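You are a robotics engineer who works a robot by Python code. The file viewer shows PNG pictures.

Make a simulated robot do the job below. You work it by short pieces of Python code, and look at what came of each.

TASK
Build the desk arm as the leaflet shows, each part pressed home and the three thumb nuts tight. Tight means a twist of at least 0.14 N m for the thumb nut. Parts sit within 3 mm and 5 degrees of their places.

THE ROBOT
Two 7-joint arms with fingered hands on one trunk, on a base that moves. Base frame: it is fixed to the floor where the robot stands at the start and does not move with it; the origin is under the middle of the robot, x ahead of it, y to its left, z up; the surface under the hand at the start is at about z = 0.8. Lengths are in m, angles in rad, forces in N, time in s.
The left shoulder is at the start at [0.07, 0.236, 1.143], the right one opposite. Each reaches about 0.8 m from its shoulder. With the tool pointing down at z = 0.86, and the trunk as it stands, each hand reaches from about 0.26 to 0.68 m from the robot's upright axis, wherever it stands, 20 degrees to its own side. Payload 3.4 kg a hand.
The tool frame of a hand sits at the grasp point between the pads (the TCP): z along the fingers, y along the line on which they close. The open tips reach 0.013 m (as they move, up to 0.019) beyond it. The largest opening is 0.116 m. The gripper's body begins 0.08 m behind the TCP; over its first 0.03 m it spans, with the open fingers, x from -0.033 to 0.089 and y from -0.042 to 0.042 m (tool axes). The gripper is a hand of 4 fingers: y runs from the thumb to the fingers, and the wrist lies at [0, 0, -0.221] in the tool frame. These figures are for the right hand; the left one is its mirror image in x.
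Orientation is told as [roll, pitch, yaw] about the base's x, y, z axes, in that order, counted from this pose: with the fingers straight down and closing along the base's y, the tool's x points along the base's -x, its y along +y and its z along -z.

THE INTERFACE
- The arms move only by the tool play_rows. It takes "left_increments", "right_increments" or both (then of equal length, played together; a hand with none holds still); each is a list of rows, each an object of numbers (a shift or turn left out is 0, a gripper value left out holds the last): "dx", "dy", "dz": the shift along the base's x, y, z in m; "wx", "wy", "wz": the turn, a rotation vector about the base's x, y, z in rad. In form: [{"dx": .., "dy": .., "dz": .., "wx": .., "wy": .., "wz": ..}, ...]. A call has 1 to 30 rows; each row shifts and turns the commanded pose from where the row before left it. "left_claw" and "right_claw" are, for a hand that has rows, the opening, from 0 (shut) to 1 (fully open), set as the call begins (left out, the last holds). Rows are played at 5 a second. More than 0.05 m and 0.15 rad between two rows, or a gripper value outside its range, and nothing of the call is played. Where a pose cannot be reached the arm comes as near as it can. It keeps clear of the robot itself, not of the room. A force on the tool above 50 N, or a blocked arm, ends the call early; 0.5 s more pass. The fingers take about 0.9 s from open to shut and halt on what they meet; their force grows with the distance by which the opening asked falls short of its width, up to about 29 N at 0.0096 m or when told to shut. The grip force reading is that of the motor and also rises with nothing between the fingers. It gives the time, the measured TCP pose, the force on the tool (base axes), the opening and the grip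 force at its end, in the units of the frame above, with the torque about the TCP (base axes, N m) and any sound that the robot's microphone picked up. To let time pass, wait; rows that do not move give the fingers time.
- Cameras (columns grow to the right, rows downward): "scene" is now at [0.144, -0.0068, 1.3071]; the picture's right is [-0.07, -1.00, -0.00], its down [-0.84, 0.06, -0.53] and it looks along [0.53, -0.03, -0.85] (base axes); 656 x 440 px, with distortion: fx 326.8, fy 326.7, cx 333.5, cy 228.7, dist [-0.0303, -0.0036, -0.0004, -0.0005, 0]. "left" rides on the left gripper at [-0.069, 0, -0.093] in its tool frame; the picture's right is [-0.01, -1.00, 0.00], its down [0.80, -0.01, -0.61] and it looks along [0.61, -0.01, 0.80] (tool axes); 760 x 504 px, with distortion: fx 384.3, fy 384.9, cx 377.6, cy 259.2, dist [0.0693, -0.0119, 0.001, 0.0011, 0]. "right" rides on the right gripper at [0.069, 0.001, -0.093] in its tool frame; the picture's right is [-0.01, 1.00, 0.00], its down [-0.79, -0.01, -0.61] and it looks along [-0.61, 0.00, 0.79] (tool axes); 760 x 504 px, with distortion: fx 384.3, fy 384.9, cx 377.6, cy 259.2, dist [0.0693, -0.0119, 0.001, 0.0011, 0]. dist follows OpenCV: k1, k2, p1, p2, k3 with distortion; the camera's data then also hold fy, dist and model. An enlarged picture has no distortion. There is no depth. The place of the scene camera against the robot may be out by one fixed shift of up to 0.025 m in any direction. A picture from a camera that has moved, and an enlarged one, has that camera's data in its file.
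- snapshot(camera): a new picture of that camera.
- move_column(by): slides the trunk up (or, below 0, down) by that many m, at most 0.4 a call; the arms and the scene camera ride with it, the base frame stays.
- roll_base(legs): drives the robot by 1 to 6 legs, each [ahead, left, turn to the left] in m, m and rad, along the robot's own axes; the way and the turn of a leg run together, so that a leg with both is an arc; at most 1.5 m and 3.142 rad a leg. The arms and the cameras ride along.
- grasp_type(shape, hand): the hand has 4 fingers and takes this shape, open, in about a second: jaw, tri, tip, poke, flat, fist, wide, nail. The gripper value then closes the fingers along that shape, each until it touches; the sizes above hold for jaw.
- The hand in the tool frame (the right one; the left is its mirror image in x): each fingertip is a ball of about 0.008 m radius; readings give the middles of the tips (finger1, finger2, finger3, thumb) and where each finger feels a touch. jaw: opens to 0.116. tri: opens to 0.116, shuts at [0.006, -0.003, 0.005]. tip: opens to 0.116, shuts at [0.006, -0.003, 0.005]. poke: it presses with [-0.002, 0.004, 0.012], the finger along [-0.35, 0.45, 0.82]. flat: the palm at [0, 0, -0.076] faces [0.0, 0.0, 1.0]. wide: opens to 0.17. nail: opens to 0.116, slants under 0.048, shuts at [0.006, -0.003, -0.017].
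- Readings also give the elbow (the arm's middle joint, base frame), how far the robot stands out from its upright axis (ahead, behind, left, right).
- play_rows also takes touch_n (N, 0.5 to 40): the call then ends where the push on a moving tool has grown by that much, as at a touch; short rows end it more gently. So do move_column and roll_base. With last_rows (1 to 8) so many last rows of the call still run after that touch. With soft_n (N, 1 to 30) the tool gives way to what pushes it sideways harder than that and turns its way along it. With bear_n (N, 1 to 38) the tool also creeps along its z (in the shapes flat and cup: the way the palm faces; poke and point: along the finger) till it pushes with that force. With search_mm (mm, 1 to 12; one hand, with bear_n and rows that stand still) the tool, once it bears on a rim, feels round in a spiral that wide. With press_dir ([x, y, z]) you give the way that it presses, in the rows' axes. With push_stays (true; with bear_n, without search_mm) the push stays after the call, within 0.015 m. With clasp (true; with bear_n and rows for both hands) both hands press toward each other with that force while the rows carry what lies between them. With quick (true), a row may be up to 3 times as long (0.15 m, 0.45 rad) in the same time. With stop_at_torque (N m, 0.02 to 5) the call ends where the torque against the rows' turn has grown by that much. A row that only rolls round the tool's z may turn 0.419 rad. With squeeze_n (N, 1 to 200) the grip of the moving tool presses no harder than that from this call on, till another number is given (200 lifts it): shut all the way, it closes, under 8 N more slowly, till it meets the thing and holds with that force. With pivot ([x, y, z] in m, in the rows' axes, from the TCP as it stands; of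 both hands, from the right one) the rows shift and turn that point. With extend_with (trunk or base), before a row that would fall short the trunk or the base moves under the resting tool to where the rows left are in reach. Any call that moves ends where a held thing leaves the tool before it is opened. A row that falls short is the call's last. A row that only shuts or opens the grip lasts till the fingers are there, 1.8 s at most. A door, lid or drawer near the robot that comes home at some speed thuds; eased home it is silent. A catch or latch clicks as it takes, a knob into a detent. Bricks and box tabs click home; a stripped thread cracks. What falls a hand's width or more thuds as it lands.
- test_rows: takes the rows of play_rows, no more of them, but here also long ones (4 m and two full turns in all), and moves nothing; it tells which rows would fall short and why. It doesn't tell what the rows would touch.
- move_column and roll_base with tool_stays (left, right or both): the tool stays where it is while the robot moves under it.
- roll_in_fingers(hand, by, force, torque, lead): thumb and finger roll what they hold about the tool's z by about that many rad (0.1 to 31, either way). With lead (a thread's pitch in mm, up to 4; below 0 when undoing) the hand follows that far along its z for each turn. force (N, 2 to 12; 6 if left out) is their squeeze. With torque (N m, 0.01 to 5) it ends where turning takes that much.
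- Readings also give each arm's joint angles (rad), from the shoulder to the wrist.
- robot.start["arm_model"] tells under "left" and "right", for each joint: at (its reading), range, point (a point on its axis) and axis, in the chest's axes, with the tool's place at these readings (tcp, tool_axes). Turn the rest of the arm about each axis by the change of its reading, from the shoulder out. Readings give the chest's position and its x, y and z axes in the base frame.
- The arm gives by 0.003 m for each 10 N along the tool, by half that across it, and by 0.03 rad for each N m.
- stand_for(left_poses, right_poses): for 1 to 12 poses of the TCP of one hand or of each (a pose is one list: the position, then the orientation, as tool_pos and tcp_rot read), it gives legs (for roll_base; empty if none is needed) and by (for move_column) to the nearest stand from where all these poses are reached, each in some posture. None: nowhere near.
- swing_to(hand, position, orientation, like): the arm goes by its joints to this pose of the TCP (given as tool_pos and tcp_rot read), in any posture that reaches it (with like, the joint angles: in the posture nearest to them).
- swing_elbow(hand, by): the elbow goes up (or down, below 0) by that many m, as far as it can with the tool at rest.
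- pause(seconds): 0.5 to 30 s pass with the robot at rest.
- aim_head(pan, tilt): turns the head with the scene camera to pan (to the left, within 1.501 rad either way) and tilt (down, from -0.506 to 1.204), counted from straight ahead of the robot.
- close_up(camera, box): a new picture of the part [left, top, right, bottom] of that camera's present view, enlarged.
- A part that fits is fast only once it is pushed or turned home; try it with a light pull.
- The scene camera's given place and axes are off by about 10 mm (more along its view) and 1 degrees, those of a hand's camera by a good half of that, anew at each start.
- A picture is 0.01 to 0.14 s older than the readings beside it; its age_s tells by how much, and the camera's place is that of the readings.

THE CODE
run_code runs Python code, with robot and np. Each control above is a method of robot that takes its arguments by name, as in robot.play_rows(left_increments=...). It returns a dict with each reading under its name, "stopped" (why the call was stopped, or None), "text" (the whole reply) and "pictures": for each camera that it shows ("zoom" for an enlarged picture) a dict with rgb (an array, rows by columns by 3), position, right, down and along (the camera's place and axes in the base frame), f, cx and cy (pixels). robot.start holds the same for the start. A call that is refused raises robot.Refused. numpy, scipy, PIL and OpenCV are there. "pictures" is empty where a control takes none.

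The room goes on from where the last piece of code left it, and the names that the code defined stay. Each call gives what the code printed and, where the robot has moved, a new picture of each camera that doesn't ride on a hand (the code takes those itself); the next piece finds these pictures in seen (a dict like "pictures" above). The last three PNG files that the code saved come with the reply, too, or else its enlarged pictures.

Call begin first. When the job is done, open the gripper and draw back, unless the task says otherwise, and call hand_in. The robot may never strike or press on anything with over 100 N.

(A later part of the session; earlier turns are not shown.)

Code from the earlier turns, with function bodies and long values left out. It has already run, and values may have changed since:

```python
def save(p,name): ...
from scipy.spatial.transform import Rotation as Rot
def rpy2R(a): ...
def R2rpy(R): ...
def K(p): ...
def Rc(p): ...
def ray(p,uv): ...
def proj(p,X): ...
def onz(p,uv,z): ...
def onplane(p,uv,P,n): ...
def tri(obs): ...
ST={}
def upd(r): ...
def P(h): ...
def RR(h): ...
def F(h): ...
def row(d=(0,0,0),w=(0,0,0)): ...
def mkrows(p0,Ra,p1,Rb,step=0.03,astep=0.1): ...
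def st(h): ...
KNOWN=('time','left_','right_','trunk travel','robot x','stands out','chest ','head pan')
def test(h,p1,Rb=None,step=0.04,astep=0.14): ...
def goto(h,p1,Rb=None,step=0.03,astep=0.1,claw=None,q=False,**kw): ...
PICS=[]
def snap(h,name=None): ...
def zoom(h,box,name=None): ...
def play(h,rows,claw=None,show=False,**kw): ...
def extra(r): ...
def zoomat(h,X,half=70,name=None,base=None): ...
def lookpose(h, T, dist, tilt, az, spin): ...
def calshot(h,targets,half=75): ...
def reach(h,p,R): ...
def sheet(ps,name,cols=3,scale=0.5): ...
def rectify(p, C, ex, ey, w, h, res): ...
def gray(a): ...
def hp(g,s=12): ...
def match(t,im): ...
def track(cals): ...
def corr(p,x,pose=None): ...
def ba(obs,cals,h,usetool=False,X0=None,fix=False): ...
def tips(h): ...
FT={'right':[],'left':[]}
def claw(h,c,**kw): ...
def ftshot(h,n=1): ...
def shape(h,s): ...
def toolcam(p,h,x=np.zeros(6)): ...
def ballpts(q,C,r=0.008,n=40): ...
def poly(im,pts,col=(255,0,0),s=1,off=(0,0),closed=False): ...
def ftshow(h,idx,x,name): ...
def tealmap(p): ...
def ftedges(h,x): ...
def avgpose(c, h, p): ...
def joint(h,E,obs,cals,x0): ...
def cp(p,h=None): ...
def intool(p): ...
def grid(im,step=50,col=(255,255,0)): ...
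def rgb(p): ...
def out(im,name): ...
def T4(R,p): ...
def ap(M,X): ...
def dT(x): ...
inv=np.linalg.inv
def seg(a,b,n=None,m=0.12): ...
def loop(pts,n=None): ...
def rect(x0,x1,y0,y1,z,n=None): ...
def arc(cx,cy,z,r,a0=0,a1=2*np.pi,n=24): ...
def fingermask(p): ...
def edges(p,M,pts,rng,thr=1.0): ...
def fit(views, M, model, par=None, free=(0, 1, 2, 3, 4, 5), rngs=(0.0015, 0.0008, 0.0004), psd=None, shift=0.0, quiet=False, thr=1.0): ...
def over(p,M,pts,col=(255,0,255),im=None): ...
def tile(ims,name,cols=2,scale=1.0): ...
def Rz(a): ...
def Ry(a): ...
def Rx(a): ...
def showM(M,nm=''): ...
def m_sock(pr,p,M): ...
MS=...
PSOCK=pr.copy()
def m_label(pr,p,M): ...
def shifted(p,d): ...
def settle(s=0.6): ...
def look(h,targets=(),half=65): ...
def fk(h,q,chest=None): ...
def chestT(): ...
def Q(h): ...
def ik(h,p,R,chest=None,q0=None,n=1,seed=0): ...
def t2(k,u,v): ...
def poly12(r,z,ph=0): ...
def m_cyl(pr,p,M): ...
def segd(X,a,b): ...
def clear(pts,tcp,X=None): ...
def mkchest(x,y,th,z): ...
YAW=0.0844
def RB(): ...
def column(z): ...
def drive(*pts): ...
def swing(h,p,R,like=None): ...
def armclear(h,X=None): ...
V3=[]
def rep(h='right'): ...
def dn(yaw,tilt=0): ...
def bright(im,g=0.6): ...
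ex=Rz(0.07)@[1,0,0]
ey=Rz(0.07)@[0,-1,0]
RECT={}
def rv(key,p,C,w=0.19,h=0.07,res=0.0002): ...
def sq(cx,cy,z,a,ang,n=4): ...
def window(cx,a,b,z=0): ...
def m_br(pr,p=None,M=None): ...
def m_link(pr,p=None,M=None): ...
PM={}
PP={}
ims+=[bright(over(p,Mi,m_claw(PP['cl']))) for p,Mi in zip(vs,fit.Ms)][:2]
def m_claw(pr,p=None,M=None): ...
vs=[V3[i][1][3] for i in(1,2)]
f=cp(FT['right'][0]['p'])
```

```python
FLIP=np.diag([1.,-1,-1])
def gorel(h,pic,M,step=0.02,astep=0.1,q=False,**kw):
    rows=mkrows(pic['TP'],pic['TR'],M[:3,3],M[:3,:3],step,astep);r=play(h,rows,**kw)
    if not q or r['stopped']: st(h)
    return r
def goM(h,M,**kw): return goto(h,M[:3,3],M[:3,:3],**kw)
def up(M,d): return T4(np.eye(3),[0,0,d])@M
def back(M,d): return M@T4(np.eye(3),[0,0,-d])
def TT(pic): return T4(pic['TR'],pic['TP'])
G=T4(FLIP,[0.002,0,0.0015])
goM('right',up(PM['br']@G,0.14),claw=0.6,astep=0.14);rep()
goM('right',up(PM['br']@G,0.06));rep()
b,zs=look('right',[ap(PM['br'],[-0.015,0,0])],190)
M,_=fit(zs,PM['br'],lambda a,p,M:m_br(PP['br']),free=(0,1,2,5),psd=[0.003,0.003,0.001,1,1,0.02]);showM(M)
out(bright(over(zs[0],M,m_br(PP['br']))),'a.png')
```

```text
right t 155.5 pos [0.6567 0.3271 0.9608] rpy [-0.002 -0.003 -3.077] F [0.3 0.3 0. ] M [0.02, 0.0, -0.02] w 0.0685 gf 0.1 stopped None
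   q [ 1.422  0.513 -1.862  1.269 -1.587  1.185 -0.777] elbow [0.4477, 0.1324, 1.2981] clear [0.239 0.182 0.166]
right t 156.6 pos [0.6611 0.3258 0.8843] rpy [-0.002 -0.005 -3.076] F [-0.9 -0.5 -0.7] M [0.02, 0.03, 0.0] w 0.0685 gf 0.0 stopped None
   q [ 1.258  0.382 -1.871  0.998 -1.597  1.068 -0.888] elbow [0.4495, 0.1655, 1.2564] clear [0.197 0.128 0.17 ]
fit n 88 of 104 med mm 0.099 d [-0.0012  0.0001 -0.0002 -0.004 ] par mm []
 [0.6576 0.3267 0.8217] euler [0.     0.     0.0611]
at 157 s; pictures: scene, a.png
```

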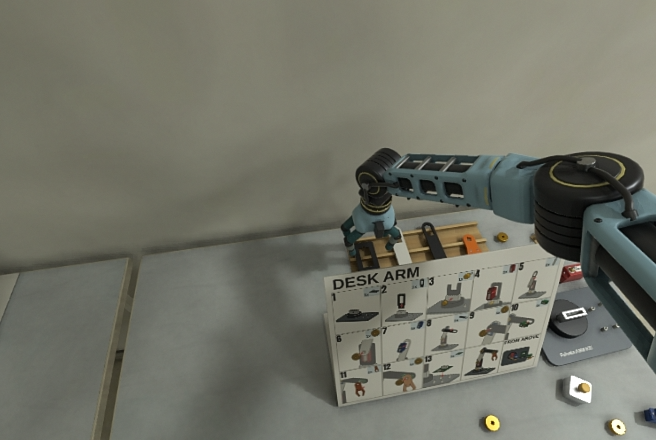

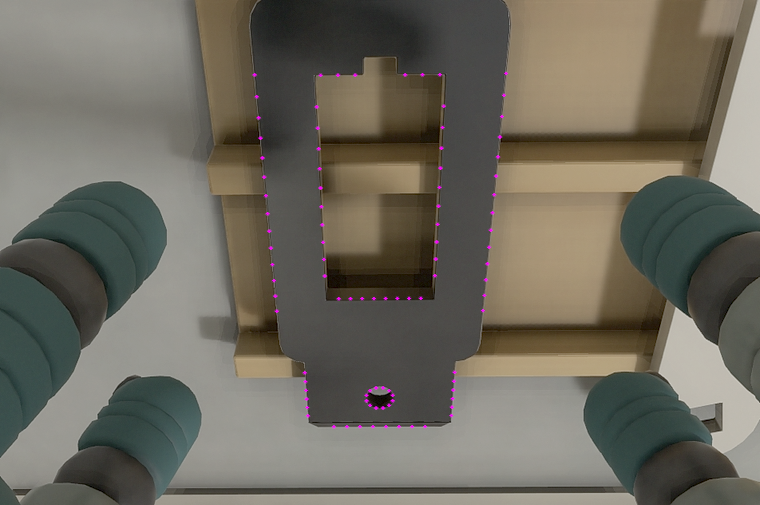

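```python
r=upd(robot.swing_elbow(hand='right',by=0.03));print(extra(r));st('right');rep()
b,zs=look('right',[ap(PM['br'],[-0.015,0,0])],190)
M,_=fit(zs,M,lambda a,p,M:m_br(PP['br']),free=(0,1,2,5),psd=[0.003,0.003,0.001,1,1,0.02],rngs=(0.003,0.0015,0.0008,0.0004));showM(M)
gorel('right',b,up(M@G,0.02));rep()
b,zs=look('right',[ap(PM['br'],[-0.015,0,0])],230)
M,_=fit(zs,M,lambda a,p,M:m_br(PP['br']),free=(0,1,2,5),psd=[0.003,0.003,0.001,1,1,0.02]);showM(M)
gorel('right',b,M@G,step=0.005,touch_n=4);rep()
b,zs=look('right',[ap(PM['br'],[-0.015,0,0])],260)
M,_=fit(zs,M,lambda a,p,M:m_br(PP['br']),psd=[0.003,0.003,0.002,0.01,0.01,0.02]);showM(inv(TT(b))@M@T4(FLIP,[0,0,0]),'part in tool')
out(bright(over(zs[0],M,m_br(PP['br']))),'a.png')
```

```text
right t 158.1 pos [0.6612 0.3259 0.8841] rpy [-0.003 -0.004 -3.077] F [ 1.1 -0.2 -0.2] M [0.0, -0.02, -0.01] w 0.0686 gf 0.1 stopped None
   q [ 1.398  0.328 -2.157  1.009 -1.347  0.941 -0.897] elbow [0.4588, 0.1773, 1.28] clear [0.22  0.141 0.171]
fit n 93 of 104 med mm 0.089 d [-0.      0.     -0.0001  0.0004] par mm []
 [0.6576 0.3268 0.8216] euler [0.     0.     0.0615]
right t 159.9 pos [0.6607 0.3288 0.8436] rpy [ 0.     0.002 -3.075] F [ 0.5 -0.1 -0.7] M [0.01, 0.0, 0.0] w 0.0686 gf 0.0 stopped None
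   q [ 1.278  0.253 -2.145  0.841 -1.344  0.901 -0.956] elbow [0.4519, 0.1962, 1.2522] clear [0.19  0.11  0.168]
fit n 25 of 104 med mm 0.220 d [-0.0001 -0.0002  0.0017  0.0179] par mm []
 [0.6575 0.3265 0.8234] euler [0.     0.     0.0794]
  > right_touch: [-, [-0.0176, 0.0469, 0.0129], -, -] | stopped in row 4 (right hand): the force on the tool changed by as much as was asked; the commanded pose now lies on the row's line, as far along as the tool got
right t 161.8 pos [0.6604 0.3271 0.8344] rpy [ 0.003 -0.001 -3.071] F [-0.7  0.8  1. ] M [-0.02, -0.02, 0.02] w 0.0686 gf 0.0 stopped stopped in row 4 (right hand): the force on the tool changed by as much as was asked; the commanded pose now lies on the row's line, as far along as the tool got
   q [ 1.25   0.236 -2.136  0.796 -1.34   0.897 -0.986] elbow [0.4478, 0.2042, 1.243] clear [0.183 0.104 0.17 ]
fit n 32 of 104 med mm 0.117 d [ 0.0003 -0.0004  0.0014 -0.0014 -0.0041 -0.0029] par mm []
part in tool [-0.0017 -0.0005  0.01  ] euler [-0.0013  0.004  -0.0071]
at 162 s; pictures: scene, a.png
```

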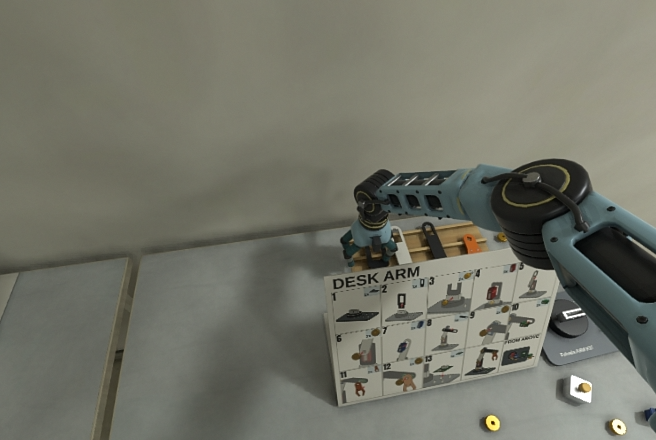

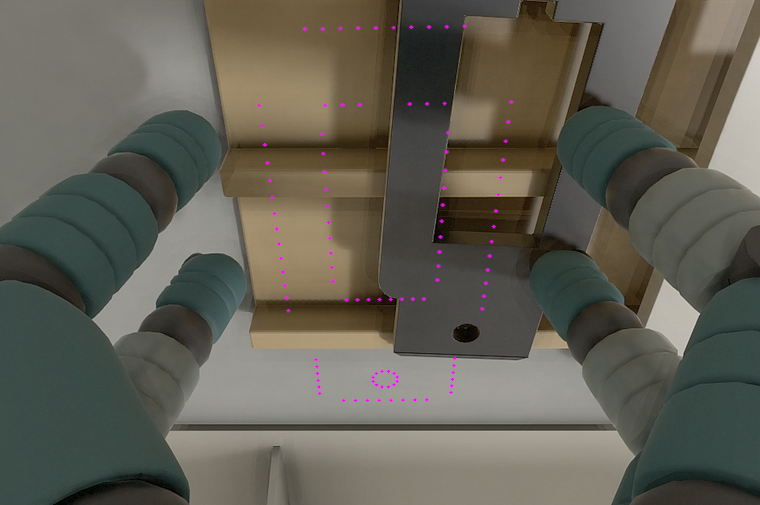

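```python
prev=[PICS[-3],PICS[-2]]
goto('right',P('right')+[0,0,0.06]);rep()
b,zs=look('right',[ap(PM['br'],[-0.0,-0.03,0])],220)
sheet(prev+[b,zs[0]],'a.png',2,0.8)
```

```text
right t 163.5 pos [0.6604 0.326  0.895 ] rpy [-0.001  0.004 -3.071] F [ 0.4 -0.2 -0.1] M [0.01, 0.01, 0.02] w 0.0686 gf 0.0 stopped None
   q [ 1.426  0.361 -2.149  1.077 -1.379  0.951 -0.864] elbow [0.4586, 0.1693, 1.2874] clear [0.227 0.146 0.167]
at 164 s; pictures: scene, a.png
```

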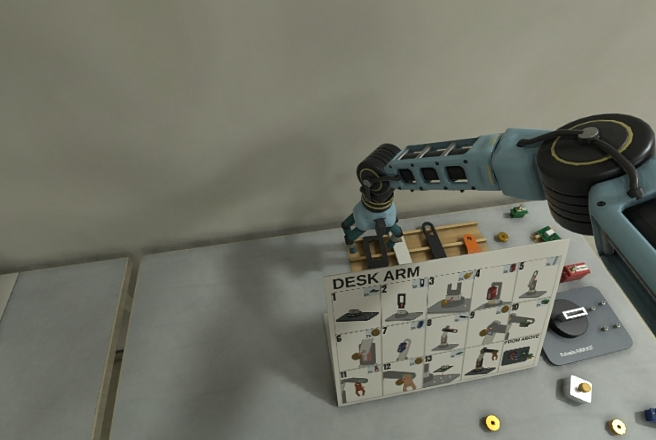

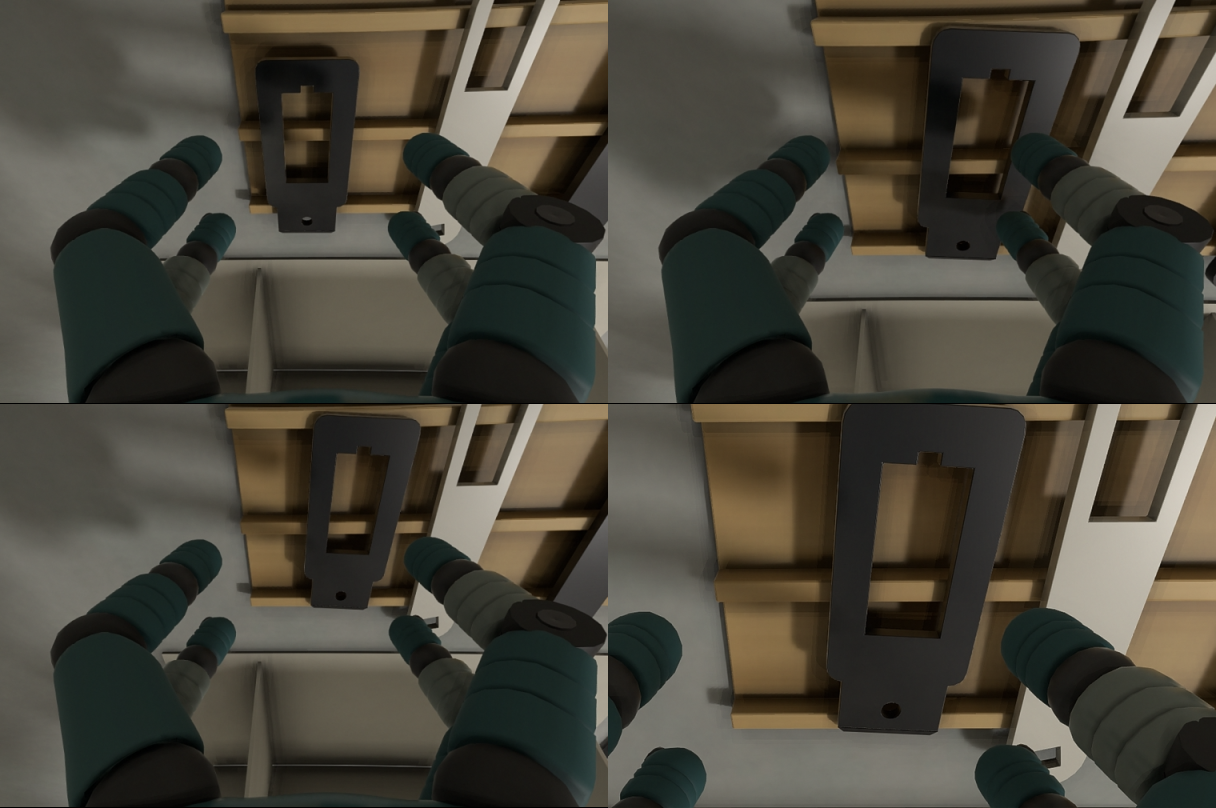

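```python
_fit0=fit
class Bad(Exception): pass
def fitq(views,M,pts,minfrac=0.5,**kw):
    model=pts if callable(pts) else (lambda a,p,M_:pts)
    M2,_=fit(views,M,model,**kw)
    n=t=0
    for p,Mi in zip(views,fit.Ms):
        q=model(None,p,M2);e,nn,ok,sc=edges(p,Mi,q,0.0005,2.0);u=np.atleast_2d(proj(p,ap(Mi,q[:,:3])));H,W=p['_m'].shape
        vis=(u[:,0]>3)&(u[:,0]<W-4)&(u[:,1]>3)&(u[:,1]<H-4);vis&=p['_m'][np.clip(u[:,1],0,H-1).astype(int),np.clip(u[:,0],0,W-1).astype(int)]==0
        n+=(ok&vis&(np.abs(((u-e)*nn).sum(1))*sc<0.00035)).sum();t+=vis.sum()
    print('   good %d of %d'%(n,t))
    if n<minfrac*t:
        out(bright(over(views[0],M2,model(None,views[0],M2))),'bad.png');raise Bad('poor fit')
    return M2
z=zs[0];px=lambda u,v:((u-608)/0.8,(v-404)/0.8)
A=onz(z,px(891,710),0.822);B=onz(z,px(930,466),0.822);d=B-A;yaw=np.arctan2(d[1],d[0]);print(A,B,yaw)
BR=m_br(PP['br'])
M=T4(Rz(yaw),A+Rz(yaw)@[0.0592,0,0])
M=fitq([z,b],M,BR,free=(0,1,2,5),psd=[0.003,0.003,0.001,1,1,0.02]);showM(M);PM['br']=M
UP=m_link(PP['up']);Mu=fitq([b],PM['up'],UP,free=(0,1,5),minfrac=0.3);showM(Mu)
for x in(-0.035,-0.013,0.003,0.025): print(x,'gap',ap(inv(Mu),ap(M,[x,-0.026,0]))[1]-0.0167)
out(bright(over(z,Mu,UP,im=over(z,M,BR))),'a.png')
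print('rail',ap(inv(M),onz(z,px(800,569),0.816)),ap(inv(M),onz(z,px(800,586),0.816)))
```

```text
[0.6169 0.2999 0.822 ] [0.7028 0.3002 0.822 ] 0.0035654267309311472
fit n 198 of 208 med mm 0.220 d [-0.0001  0.0005  0.0003  0.0009] par mm []
   good 152 of 199
 [0.676  0.3006 0.8223] euler [0.     0.     0.0044]
fit n 70 of 110 med mm 0.050 d [ 0.0003  0.0005 -0.0024] par mm []
   good 60 of 72
 [0.5968 0.2329 0.8222] euler [0.     0.     0.0618]
-0.035 gap 0.022009001601558602
-0.013 gap 0.020747944901378233
0.003 gap 0.01983081275579248
0.025 gap 0.01856975605561214
rail [-0.008   0.0366 -0.0063] [-0.0139  0.0364 -0.0063]
at 164 s; pictures: a.png
```

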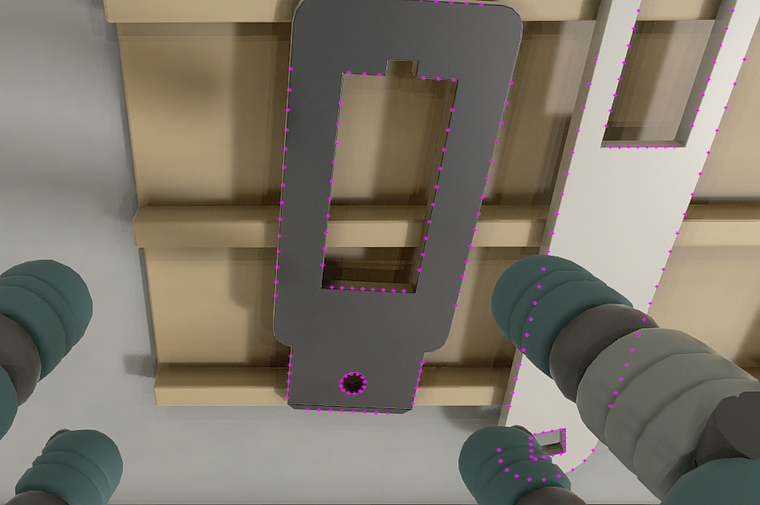

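```python
G=T4(FLIP,[-0.012,0.002,0.007])
gorel('right',b,up(M@G,0.02),claw=0.5)
b,zs=look('right',[ap(M,[-0.015,0,0])],230)
M=fitq([b]+zs,M,BR,free=(0,1,2,5),psd=[0.003,0.003,0.001,1,1,0.02],rngs=(0.003,0.0015,0.0008,0.0004));showM(M)
r=gorel('right',b,M@G,step=0.005,touch_n=3)
if not r['stopped']:
    play('right',[row((0,0.003,0))]*4,touch_n=6);st('right')
b,zs=look('right',[ap(M,[-0.015,0.01,0])],260);save(b,'a.png')
M=fitq([b]+zs,T4(np.eye(3),[0,0.011,0])@M,BR,free=(0,1,2,5),psd=[0.003,0.003,0.001,1,1,0.02],rngs=(0.003,0.0015,0.0008,0.0004));showM(M);showM(inv(TT(b))@M@T4(FLIP,[0,0,0]),'part in tool')
```

```text
right t 165.3 pos [0.6637 0.3035 0.8475] rpy [ 0.     0.003 -3.135] F [0.1 0.  0. ] M [-0.01, 0.07, -0.05] w 0.0569 gf 0.0 stopped None
fit n 196 of 208 med mm 0.123 d [-0.0011  0.0004 -0.0001  0.0013] par mm []
   good 162 of 198
 [0.6749 0.301  0.8222] euler [0.     0.     0.0057]
right t 167.2 pos [0.664  0.3049 0.8304] rpy [ 0.     0.    -3.134] F [0.1 0.4 0.7] M [-0.06, -0.01, 0.0] w 0.0573 gf 0.0 stopped None
right t 168.4 pos [0.6643 0.3163 0.8296] rpy [ 0.     0.002 -3.136] F [-0.3  0.   0.4] M [0.04, -0.02, 0.01] w 0.0574 gf 0.0 stopped None
fit n 193 of 208 med mm 0.130 d [ 0.0008 -0.0006 -0.0001 -0.0068] par mm []
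   good 170 of 198
 [0.6757 0.3113 0.8221] euler [ 0.     0.    -0.001]
part in tool [0.0117 0.0035 0.0074] euler [ 0.0011 -0.0016  0.0078]
at 169 s; pictures: scene, a.png
```

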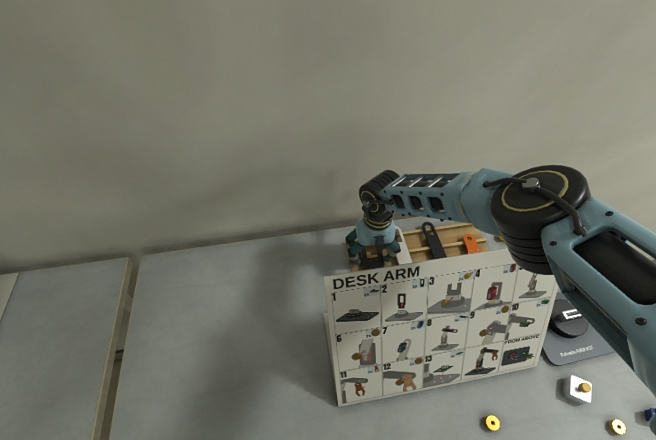

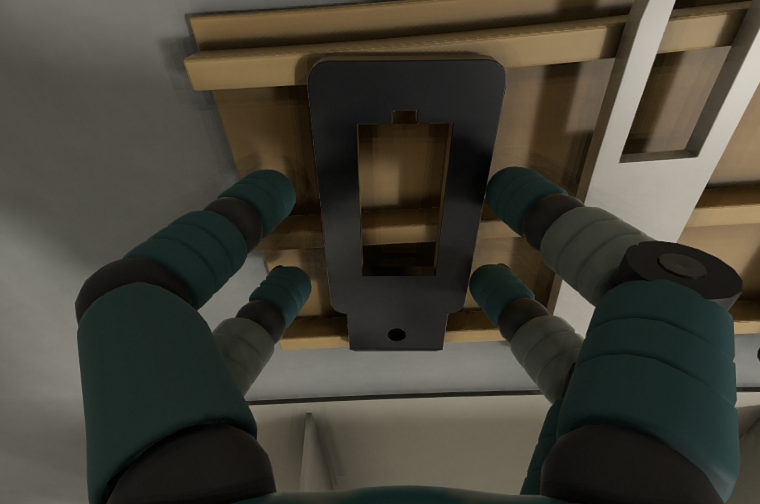

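```python
G=T4(FLIP,[-0.012,0,0.0017])
gorel('right',b,M@G@T4(np.eye(3),[0,0,-0.004]),step=0.004,touch_n=4)
r=play('right',[row((0,0,-0.002))]*2,touch_n=4);st('right')
if not r['stopped']:
    claw('right',0.3,squeeze_n=20);settle();st('right');print(tips('right'),ST.get('right_touch'))
b,zs=look('right',[ap(M,[-0.015,0.0,0])],260);save(b,'a.png')
M=fitq([b]+zs,M,BR,psd=[0.003,0.003,0.002,0.02,0.02,0.02]);showM(M);showM(inv(TT(b))@M@T4(FLIP,[0,0,0]),'part in tool')
```

```text
right t 169.9 pos [0.6643 0.3123 0.8279] rpy [-0.005 -0.001  3.139] F [ 0.5 -0.7 -0.3] M [-0.02, 0.03, 0.0] w 0.0574 gf 0.1 stopped None
right t 170.7 pos [0.6654 0.3142 0.8236] rpy [-0.005 -0.001  3.141] F [ 0.1 -0.1  0.7] M [-0.03, -0.01, 0.0] w 0.0574 gf 0.1 stopped None
  > right_touch: [[0.0183, 0.0267, 0.0045], [-0.0185, 0.0255, 0.0053], [-0.0184, -0.0259, 0.0041], [0.0185, -0.0255, 0.0032]]
right t 172.2 pos [0.6653 0.3141 0.8233] rpy [-0.004 -0.001  3.141] F [ 1.1  0.3 -0.7] M [0.03, -0.01, -0.03] w 0.0472 gf 19.8 stopped None
[[ 0.0191  0.0307  0.0041]
 [-0.019   0.0313  0.0046]
 [-0.0194 -0.0313  0.004 ]
 [ 0.0189 -0.0311  0.0037]] [[0.0188, 0.026, 0.0043], [-0.0193, 0.026, 0.0055], [-0.0195, -0.0256, 0.0031], [0.019, -0.0259, 0.0046]]
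fit n 164 of 208 med mm 0.111 d [ 0.0002  0.0016  0.0012  0.0249 -0.0184 -0.0014] par mm []
   good 148 of 175
 [0.6759 0.3129 0.8233] euler [ 0.0249 -0.0184 -0.0027]
part in tool [0.0114 0.0003 0.0005] euler [0.021  0.0193 0.0014]
at 173 s; pictures: scene, a.png
```

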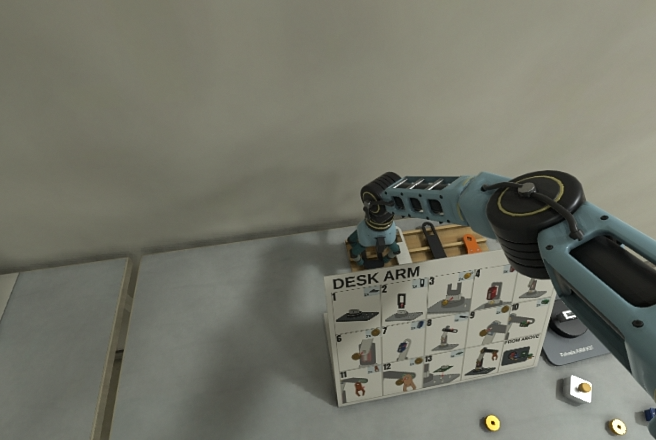

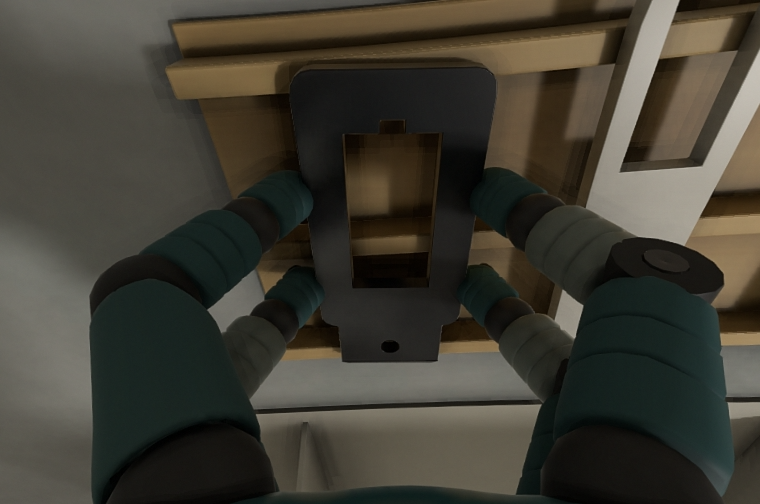

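```python
_extra=extra
def extra(r):
    return ' | '.join(l for l in r['text'].split('\n') if l.strip() and 'allow a turn' not in l and (not l.startswith(KNOWN) or 'sound' in l))
def touch(h='right'): print('   touch',ST.get(h+'_touch'))
def upd(r):
    for k in[k for k in ST if k.endswith('_touch')]: ST.pop(k)
    for k,v in r.items():
        if k not in('pictures','text'): ST[k]=v
    return r
INH=inv(TT(b))@M
goto('right',P('right')+[0,0,0.03],step=0.008)
goto('right',[0.655,0.30,1.15],step=0.03);rep()
goto('right',[0.56,0.22,1.2],step=0.03);rep();touch()
def inhand(Min,pts,cen,half=130,h='right',name='a.png',**kw):
    settle();b=cp(snap(h));bt=intool(b);vs=[bt]
    for c in cen:
        vs.append(intool(zoomat(h,ap(TT(b)@Min,c),half,base=b)))
    kw.setdefault('psd',[0.003,0.003,0.003,0.05,0.05,0.05]);kw.setdefault('rngs',(0.002,0.001,0.0005,0.0003))
    M=fitq(vs[1:],Min,pts,**kw);showM(M@T4(FLIP,[0,0,0]),'part in tool')
    tile([bright(over(v,M,pts(None,v,M) if callable(pts) else pts)) for v in vs[1:]],name,2,1.0 if len(vs)<3 else 0.8);inhand.vs=vs
    return M
INH=inhand(INH,BR,[[0.015,0,0],[-0.04,0,0]])
```

```text
right t 174.2 pos [0.6634 0.3127 0.8554] rpy [-0.004 -0.001  3.141] F [-0.2  0.4 -0.1] M [0.03, -0.01, -0.03] w 0.0472 gf 19.9 stopped None
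right t 176.8 pos [0.6549 0.2994 1.1501] rpy [-0.005  0.001  3.141] F [ 1.3  0.2 -0.5] M [0.03, -0.01, 0.0] w 0.0472 gf 20.0 stopped None
   q [ 1.953  0.639 -2.033  1.477 -1.239  1.377 -0.754] elbow [0.4276, 0.098, 1.4205] clear [0.36  0.331 0.183]
right t 178.3 pos [0.5615 0.2202 1.1992] rpy [-0.007  0.004 -3.14 ] F [ 0.4 -0.2  0. ] M [-0.01, 0.0, 0.0] w 0.0472 gf 20.4 stopped None
   q [ 2.201  1.079 -2.059  1.944 -1.278  1.534 -0.7  ] elbow [0.3432, 0.0044, 1.4204] clear [0.395 0.357 0.148]
   touch [[0.0201, 0.0259, 0.0041], [-0.0187, 0.0263, 0.0048], [-0.0185, -0.0261, 0.0034], [0.018, -0.0261, 0.0044]]
fit n 92 of 208 med mm 0.047 d [-0.0004 -0.     -0.0011 -0.0154  0.0052  0.0019] par mm []
   good 91 of 94
part in tool [0.0111 0.0003 0.0016] euler [ 0.0056  0.0141 -0.0005]
at 179 s; pictures: scene, a.png
```

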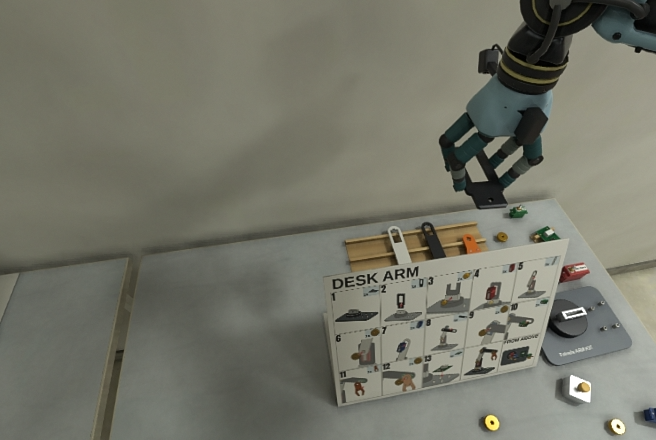

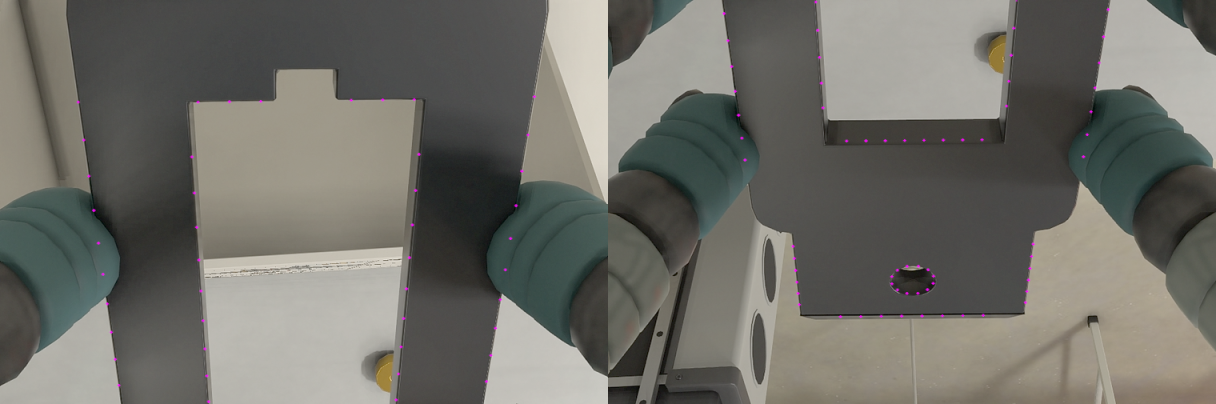

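```python
def m_br2(pr,p=None,M=None): return m_br([pr[0],pr[1],0.0259,0.0428,pr[2],pr[3],pr[4],pr[5]])
M,pr=fit(inhand.vs[1:],INH,m_br2,[0.0275,0.01355,0.0198,-0.0592,0.0038,-0.0708],psd=[0.003,0.003,0.003,0.02,0.02,0.02],rngs=(0.0004,0.0003,0.0002));showM(M@T4(FLIP,[0,0,0]))
BR=m_br2(pr);INH=M
goto('right',[0.48,0.22,1.22])
drive((-0.12,0.436,0.08))
drive((-0.09,0.06,0.08))
RH=Rz(YAW)@np.array([[0,0,1.],[0,-1,0],[1,0,0]])
print(RH,R2rpy(RH))
for cz in(1.15,1.25):
  for tz in(0.89,1.03):
    print(cz,tz)
    p=np.array([0.45,-0.09,tz])
    for q,pts,m in sorted(ik('right',p,RH,mkchest(*RB(),cz),n=14),key=lambda s:-s[1][3][2]):
        if q[1]<1.57: print('   ',q.round(2),pts[3].round(2),round(m,2))
```

```text
fit n 93 of 208 med mm 0.011 d [-0.0003 -0.     -0.0003 -0.0003  0.0095 -0.0003] par mm [ 27.3199  13.3494  19.839  -58.8452   3.7514 -69.9835]
 [0.0107 0.0003 0.0018] euler [ 0.0053  0.0046 -0.0003]
right t 180.1 pos [0.4794 0.219  1.2191] rpy [-0.005  0.003  3.142] F [ 0.2 -0.9 -1.8] M [0.05, -0.02, 0.01] w 0.0472 gf 19.7 stopped None
base [-0.1199  0.4346  0.082 ] None 
base [-0.0865  0.0593  0.083 ] None 
solution.py:74: UserWarning: Gimbal lock detected. Setting third angle to zero since it is not possible to uniquely determine all angles.
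[[ 0.      0.0843  0.9964]
 [ 0.     -0.9964  0.0843]
 [ 1.      0.      0.    ]] [3.0572 1.5708 0.    ]
1.15 0.89
    [ 0.65  0.98 -1.5   2.06 -0.93 -1.23 -2.77] [ 0.13 -0.37  1.01] 0.23
    [ 0.3   0.92 -1.11  2.06 -1.02 -1.07 -2.89] [ 0.09 -0.37  0.98] 0.11
    [ 0.11  0.85 -0.9   2.06 -1.07 -0.96 -2.97] [ 0.06 -0.36  0.96] 0.03
    [-0.2   0.56 -0.5   2.06  1.97  0.65 -0.03] [-0.   -0.3   0.91] 0.45
    [-0.28  0.4  -0.37  2.06 -1.2  -0.5   3.  ] [-0.03 -0.27  0.9 ] 0.0
    [-0.41 -0.25 -0.02  2.06 -2.42  0.13 -2.52] [-0.08 -0.11  0.9 ] 0.16
    [-0.41 -0.24 -0.02  2.06  0.66 -0.12  0.69] [-0.08 -0.11  0.89] 0.17
    [-0.41 -0.19 -0.04  2.06 -2.74  0.1  -2.16] [-0.08 -0.12  0.89] 0.12
    [-0.41 -0.18 -0.05  2.06 -2.86  0.1  -2.03] [-0.08 -0.13  0.89] 0.0
    [-0.39 -0.03 -0.12  2.06 -0.82 -0.14  2.31] [-0.07 -0.17  0.89] 0.37
1.15 1.03
    [ 1.15  1.15 -1.64  2.42 -0.5  -1.31 -2.97] [ 0.15 -0.4   1.09] 0.03
    [ 1.05  1.15 -1.55  2.42 -0.51 -1.3  -3.  ] [ 0.15 -0.4   1.08] 0.0
    [ 1.05  1.15 -1.55  2.42 -0.51 -1.3  -3.  ] [ 0.15 -0.4   1.08] 0.0
    [ 0.38  1.02 -0.85  2.42 -0.57 -1.14  3.  ] [ 0.1  -0.39  1.01] 0.0
    [-0.02  0.67 -0.43  2.42  2.57  0.91 -0.54] [ 0.04 -0.33  0.93] 0.09
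    [-0.26 -0.18 -0.12  2.42 -0.13 -0.6   1.47] [-0.04 -0.12  0.88] 0.09
    [-0.2   0.16 -0.21  2.42 -0.39 -0.68  1.99] [-0.02 -0.21  0.88] 0.09
1.25 0.89
    [ 0.52  0.79 -1.52  1.69 -1.14 -1.21 -2.55] [ 0.13 -0.34  1.07] 0.45
    [ 0.23  0.74 -1.15  1.69 -1.3  -1.02 -2.62] [ 0.08 -0.33  1.04] 0.38
    [-0.12  0.52 -0.65  1.69 -1.59 -0.7  -2.68] [ 0.01 -0.29  1.  ] 0.32
    [-0.12  0.52 -0.65  1.69  1.55  0.7   0.46] [ 0.01 -0.29  1.  ] 0.83
    [-0.17  0.46 -0.57  1.69 -1.66 -0.63 -2.67] [-0.   -0.28  1.  ] 0.33
    [-0.34 -0.26  0.08  1.69 -0.66  0.27  1.99] [-0.06 -0.11  0.99] 0.14
    [-0.34 -0.25  0.07  1.69 -0.63  0.26  1.97] [-0.06 -0.11  0.99] 0.15
    [-0.33  0.01 -0.14  1.69  0.55  0.25  1.  ] [-0.05 -0.17  0.98] 0.41
    [-0.33  0.05 -0.17  1.69 -2.45 -0.28 -2.25] [-0.05 -0.18  0.98] 0.41
    [-0.33  0.05 -0.17  1.69 -2.44 -0.28 -2.26] [-0.05 -0.18  0.98] 0.43
1.25 1.03
    [ 0.78  1.04 -1.56  2.18 -0.82 -1.26 -2.84] [ 0.14 -0.38  1.14] 0.17
    [ 0.36  0.98 -1.1   2.18 -0.9  -1.1  -2.98] [ 0.1  -0.38  1.09] 0.02
    [ 0.31  0.97 -1.05  2.18 -0.91 -1.08 -3.  ] [ 0.09 -0.38  1.09] 0.0
    [-0.09  0.72 -0.59  2.18  2.16  0.81 -0.1 ] [ 0.03 -0.34  1.03] 0.33
    [-0.13  0.67 -0.54  2.18 -0.98 -0.77  3.  ] [ 0.02 -0.33  1.03] 0.0
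    [-0.4  -0.4   0.02  2.18  0.63 -0.3   0.59] [-0.07 -0.07  1.01] 0.0
    [-0.4  -0.34 -0.01  2.18 -2.64  0.26 -2.38] [-0.07 -0.08  1.  ] 0.06
    [-0.4  -0.32 -0.01  2.18  0.45 -0.26  0.83] [-0.07 -0.09  1.  ] 0.08
    [-0.4  -0.26 -0.04  2.18 -2.86  0.24 -2.1 ] [-0.07 -0.11  1.  ] 0.0
    [-0.34  0.19 -0.23  2.18 -0.83 -0.38  2.47] [-0.05 -0.22  0.99] 0.33
at 185 s; pictures: scene
```

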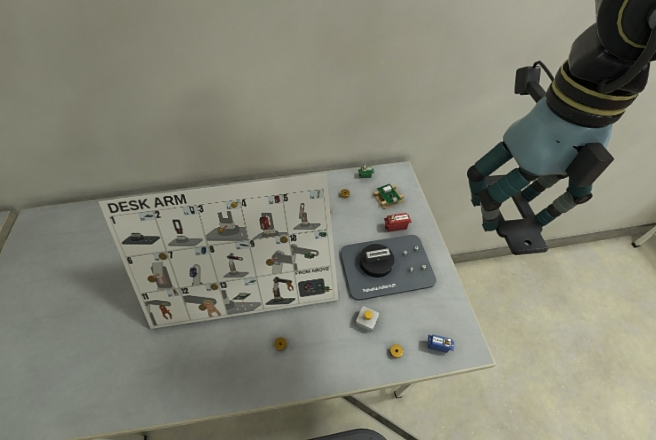

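```python
import warnings;warnings.filterwarnings('ignore')
st('right');rep()
p=np.array([0.42,-0.22,1.13]);Rt=RH@Ry(0.0)
S=[s for s in ik('right',p,RH,n=20) if s[0][1]<1.57 and s[0][5]>0.4 and s[0][4]>0]
for q,pts,m in S: print(q.round(2),pts[3].round(2),round(m,2))
print(test('right',p,RH)['text'][:400])
```

```text
right t 185.0 pos [ 0.2885 -0.1747  1.2191] rpy [-0.007 -0.003 -3.139] F [ 0.8 -0.1 -0.7] M [0.0, 0.0, -0.01] w 0.0472 gf 19.9 stopped None
   q [ 2.365  1.274 -2.058  2.248 -1.222  1.649 -0.553] elbow [0.1067, -0.4197, 1.4056] clear [0.612 0.481 0.332]
right hand would fall short: row 4, 5, 6, 7, 8, 9, 10, 11, 12 (row 4: joint 4 at its end (1 is at the shoulder); short by 0.006 m and 0.07 rad; another posture of the arm reaches the last pose; with extend_with the robot looks for a place from which the rows are in reach)
right fingertips at the last pose, as now bent (base frame): [[0.427, -0.249, 1.149], [0.428, -0.249, 1.111], [0.422, -0.188, 1
at 185 s; pictures: scene
```

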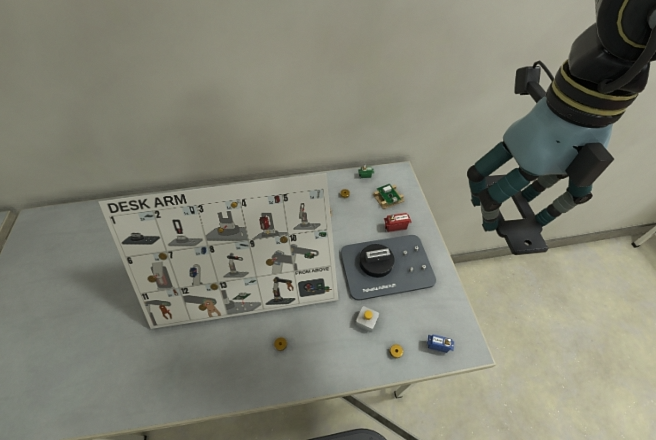

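```python
p=np.array([0.47,-0.25,1.10])
S=ik('right',p,RH,q0=np.array([0.1,0.7,-0.9,1.9,1.7,0.8,0.4]))
for q,pts,m in S: print(q.round(2),pts[3].round(2),round(m,2))
goto('right',[0.33,-0.25,1.14],rpy2R([0,0.4,np.pi+0.08]));rep()
try:
    swing('right',p,RH,S[0][0]);touch()
except robot.Refused as e: print(e)
```

```text
[-0.16  1.26 -0.52  2.    2.    0.75  0.66] [ 0.03 -0.43  1.24] 0.51
right t 186.8 pos [ 0.3304 -0.2483  1.1396] rpy [ 0.003  0.399 -3.056] F [ 0.6 -1.2  0. ] M [0.01, -0.02, 0.0] w 0.0472 gf 20.2 stopped None
   q [ 2.211  1.789 -2.154  2.44  -1.876  1.389 -0.874] elbow [0.0077, -0.4449, 1.3086] clear [0.612 0.476 0.327]
it found no way there; nothing moved
at 187 s; pictures: scene
```

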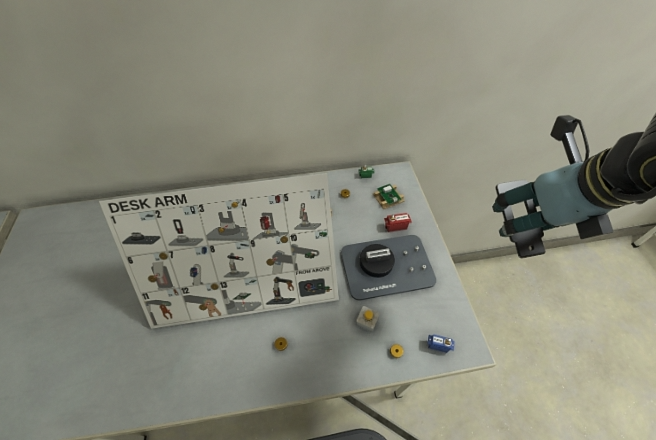

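```python
def jpath(h,q1,n=8,q0=None):
    q0=Q(h) if q0 is None else q0
    for t in np.linspace(0,1,n+1):
        M,pts=fk(h,q0+(q1-q0)*t);print('   %.2f'%t,M[:3,3].round(3),'z',M[:3,2].round(2),'x',M[:3,0].round(2),'wrist',pts[5].round(2),'elbow',pts[3].round(2))
p=np.array([0.45,-0.27,1.06])
q1=ik('right',p,RH,q0=np.array([0.6,1.0,-1.5,1.8,-1.1,-1.1,-2.5]))[0][0];print(q1)
jpath('right',q1)
```

```text
[ 0.5964  1.3815 -1.5031  1.9084 -1.2053 -1.0033 -2.2088]
   0.00 [ 0.326 -0.248  1.141] z [ 0.39  0.03 -0.92] x [0.92 0.08 0.39] wrist [ 0.24 -0.26  1.35] elbow [ 0.   -0.44  1.31]
   0.12 [ 0.347 -0.211  1.124] z [ 0.42  0.23 -0.88] x [0.87 0.18 0.46] wrist [ 0.25 -0.26  1.32] elbow [ 0.01 -0.45  1.32]
   0.25 [ 0.368 -0.178  1.114] z [ 0.46  0.41 -0.79] x [0.79 0.22 0.57] wrist [ 0.27 -0.27  1.29] elbow [ 0.02 -0.45  1.33]
   0.38 [ 0.39  -0.155  1.11 ] z [ 0.52  0.54 -0.66] x [0.69 0.18 0.7 ] wrist [ 0.27 -0.27  1.26] elbow [ 0.03 -0.44  1.33]
   0.50 [ 0.413 -0.144  1.108] z [ 0.61  0.6  -0.51] x [0.57 0.1  0.81] wrist [ 0.28 -0.28  1.22] elbow [ 0.05 -0.44  1.33]
   0.62 [ 0.436 -0.15   1.105] z [ 0.73  0.59 -0.35] x [0.43 0.01 0.9 ] wrist [ 0.28 -0.28  1.18] elbow [ 0.06 -0.44  1.32]
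   0.75 [ 0.454 -0.173  1.097] z [ 0.84  0.5  -0.2 ] x [ 0.27 -0.06  0.96] wrist [ 0.27 -0.28  1.14] elbow [ 0.07 -0.44  1.31]
   0.88 [ 0.461 -0.215  1.082] z [ 0.94  0.32 -0.09] x [ 0.12 -0.07  0.99] wrist [ 0.25 -0.29  1.1 ] elbow [ 0.07 -0.43  1.3 ]
   1.00 [ 0.45 -0.27  1.06] z [1.   0.08 0.  ] x [-0.  0.  1.] wrist [ 0.23 -0.29  1.06] elbow [ 0.07 -0.43  1.28]
at 187 s; pictures: none, as the robot has not moved
```

```python
swing('right',p,RH,q1);touch()
INH=inhand(INH,BR,[[0.015,0,0],[-0.04,0,0]])
column(1.27)
st('right');rep()
goto('right',[0.43,-0.16,0.99],RH);rep()
upd(robot.aim_head(pan=-0.35,tilt=0.75))
b,zs=look('right',[MS[:3,3]],110);tile([rgb(b),over(zs[0],MS,m_sock(PSOCK,0,0))],'b.png')
```

```text
Traceback (most recent call last):
  File "code48", line 2, in <module>
    swing('right',p,RH,q1);touch()
    ~~~~~^^^^^^^^^^^^^^^^^
  File "code32", line 4, in swing
    r=upd(robot.swing_to(hand=h,position=[float(v) for v in p],orientation=[float(v) for v in R2rpy(R)],**kw));print(extra(r));st(h);print(Q(h),ST[h+'_elbow']);return r
          ~~~~~~~~~~~~~~^^^^^^^^^^^^^^^^^^^^^^^^^^^^^^^^^^^^^^^^^^^^^^^^^^^^^^^^^^^^^^^^^^^^^^^^^^^^^^^^^^^^^
Refused: it found no way there; nothing moved
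at 187 s; pictures: scene
```

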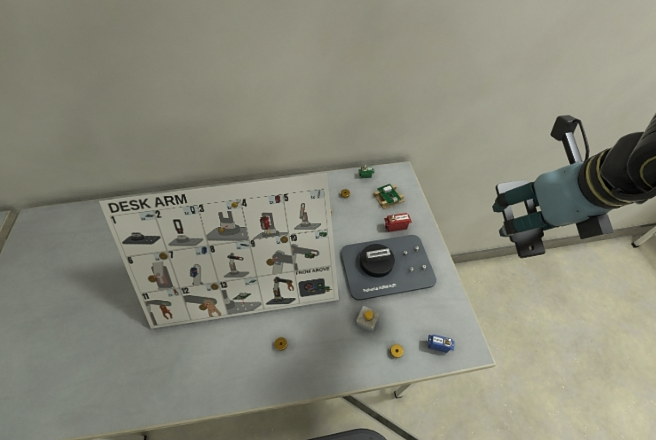

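```python
def pathrows(h,Ms,step=0.03,astep=0.12):
    p0,Ra=P(h),RR(h);rows=[]
    for M in Ms:
        rows+=mkrows(p0,Ra,M[:3,3],M[:3,:3],step,astep);p0,Ra=M[:3,3],M[:3,:3]
    return rows
def jrows(h,q1,n=10):
    q0=Q(h);return pathrows(h,[fk(h,q0+(q1-q0)*t)[0] for t in np.linspace(0,1,n+1)[1:]],0.045,0.14)
rows=jrows('right',q1);print(len(rows))
t=robot.test_rows(right_increments=rows)['text'];print(t[:400])
if t.startswith('every'):
    for i in range(0,len(rows),5):
        play('right',rows[i:i+5]);rep()
    st('right')
```

```text
20
every row is in reach
right fingertips at the last pose, as now bent (base frame): [[0.457, -0.301, 1.079], [0.458, -0.301, 1.041], [0.451, -0.239, 1.041], [0.451, -0.239, 1.079]]
   q [ 2.019  1.73  -2.178  2.328 -1.723  0.833 -1.21 ] elbow [0.0165, -0.4464, 1.3201] clear [0.609 0.441 0.246]
   q [ 1.817  1.611 -2.236  2.19  -1.543  0.209 -1.546] elbow [0.0412, -0.4438, 1.3274] clear [0.61  0.409 0.193]
   q [ 1.62   1.487 -2.302  2.072 -1.332 -0.443 -1.876] elbow [0.0706, -0.439, 1.3173] clear [0.609 0.392 0.202]
   q [ 1.22   1.382 -2.18   1.944 -1.147 -1.101 -2.162] elbow [0.088, -0.4326, 1.292] clear [0.608 0.388 0.289]
right t 193.8 pos [ 0.4496 -0.2712  1.0604] rpy [-2.063  1.564  1.163] F [-0.3 -0.3  0.5] M [-0.01, 0.01, 0.01] w 0.0465 gf 20.2 stopped None
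at 194 s; pictures: scene
```

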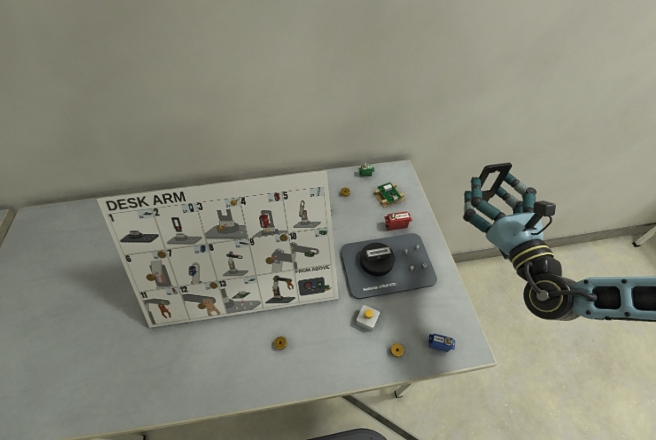

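```python
def st(h='right'):
    R=RR(h);lvl=abs(R[2,2])<0.75
    o=('rel.level '+str(Rot.from_matrix(RH.T@R).as_rotvec())) if lvl else 'rpy '+str(np.array(ST[h+'_tcp_rot']))
    print(h,'t',ST['time'],'pos',P(h),o,'F',F(h),'M',ST[h+'_moment'],'w',ST[h+'_gripper_width'],'gf',ST[h+'_grip_force'],('STOP '+str(ST['stopped'])) if ST['stopped'] else '')
INH=inhand(INH,BR,[[0.015,0,0],[-0.04,0,0]]);touch()
column(1.29)
goto('right',[0.42,-0.093,0.97],RH);rep()
upd(robot.aim_head(pan=-0.35,tilt=0.75))
b,zs=look('right',[MS[:3,3]],110);tile([rgb(b),over(zs[0],MS,m_sock(PSOCK,0,0))],'b.png')
```

```text
fit n 93 of 208 med mm 0.025 d [ 0.0001  0.0003 -0.0003 -0.0012  0.0061  0.0006] par mm []
   good 93 of 93
part in tool [ 0.0108 -0.      0.0021] euler [ 0.0041 -0.0014 -0.0009]
   touch [[0.0182, 0.025, 0.0041], [-0.0187, 0.0259, 0.004], [-0.0188, -0.0261, 0.0039], [0.0192, -0.0249, 0.0039]]
column [-0.0851, 0.0575, 1.2953] None 
right t 197.9 pos [ 0.4211 -0.0903  0.97  ] rel.level [-0.0048 -0.0075 -0.0022] F [0.6 0.3 0.8] M [-0.01, -0.02, 0.02] w 0.0465 gf 19.6 
   q [ 0.97   0.834 -2.054  1.913 -0.899 -1.492 -2.519] elbow [0.1778, -0.344, 1.1665] clear [0.492 0.253 0.105]
at 200 s; pictures: scene, a.png, b.png
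```

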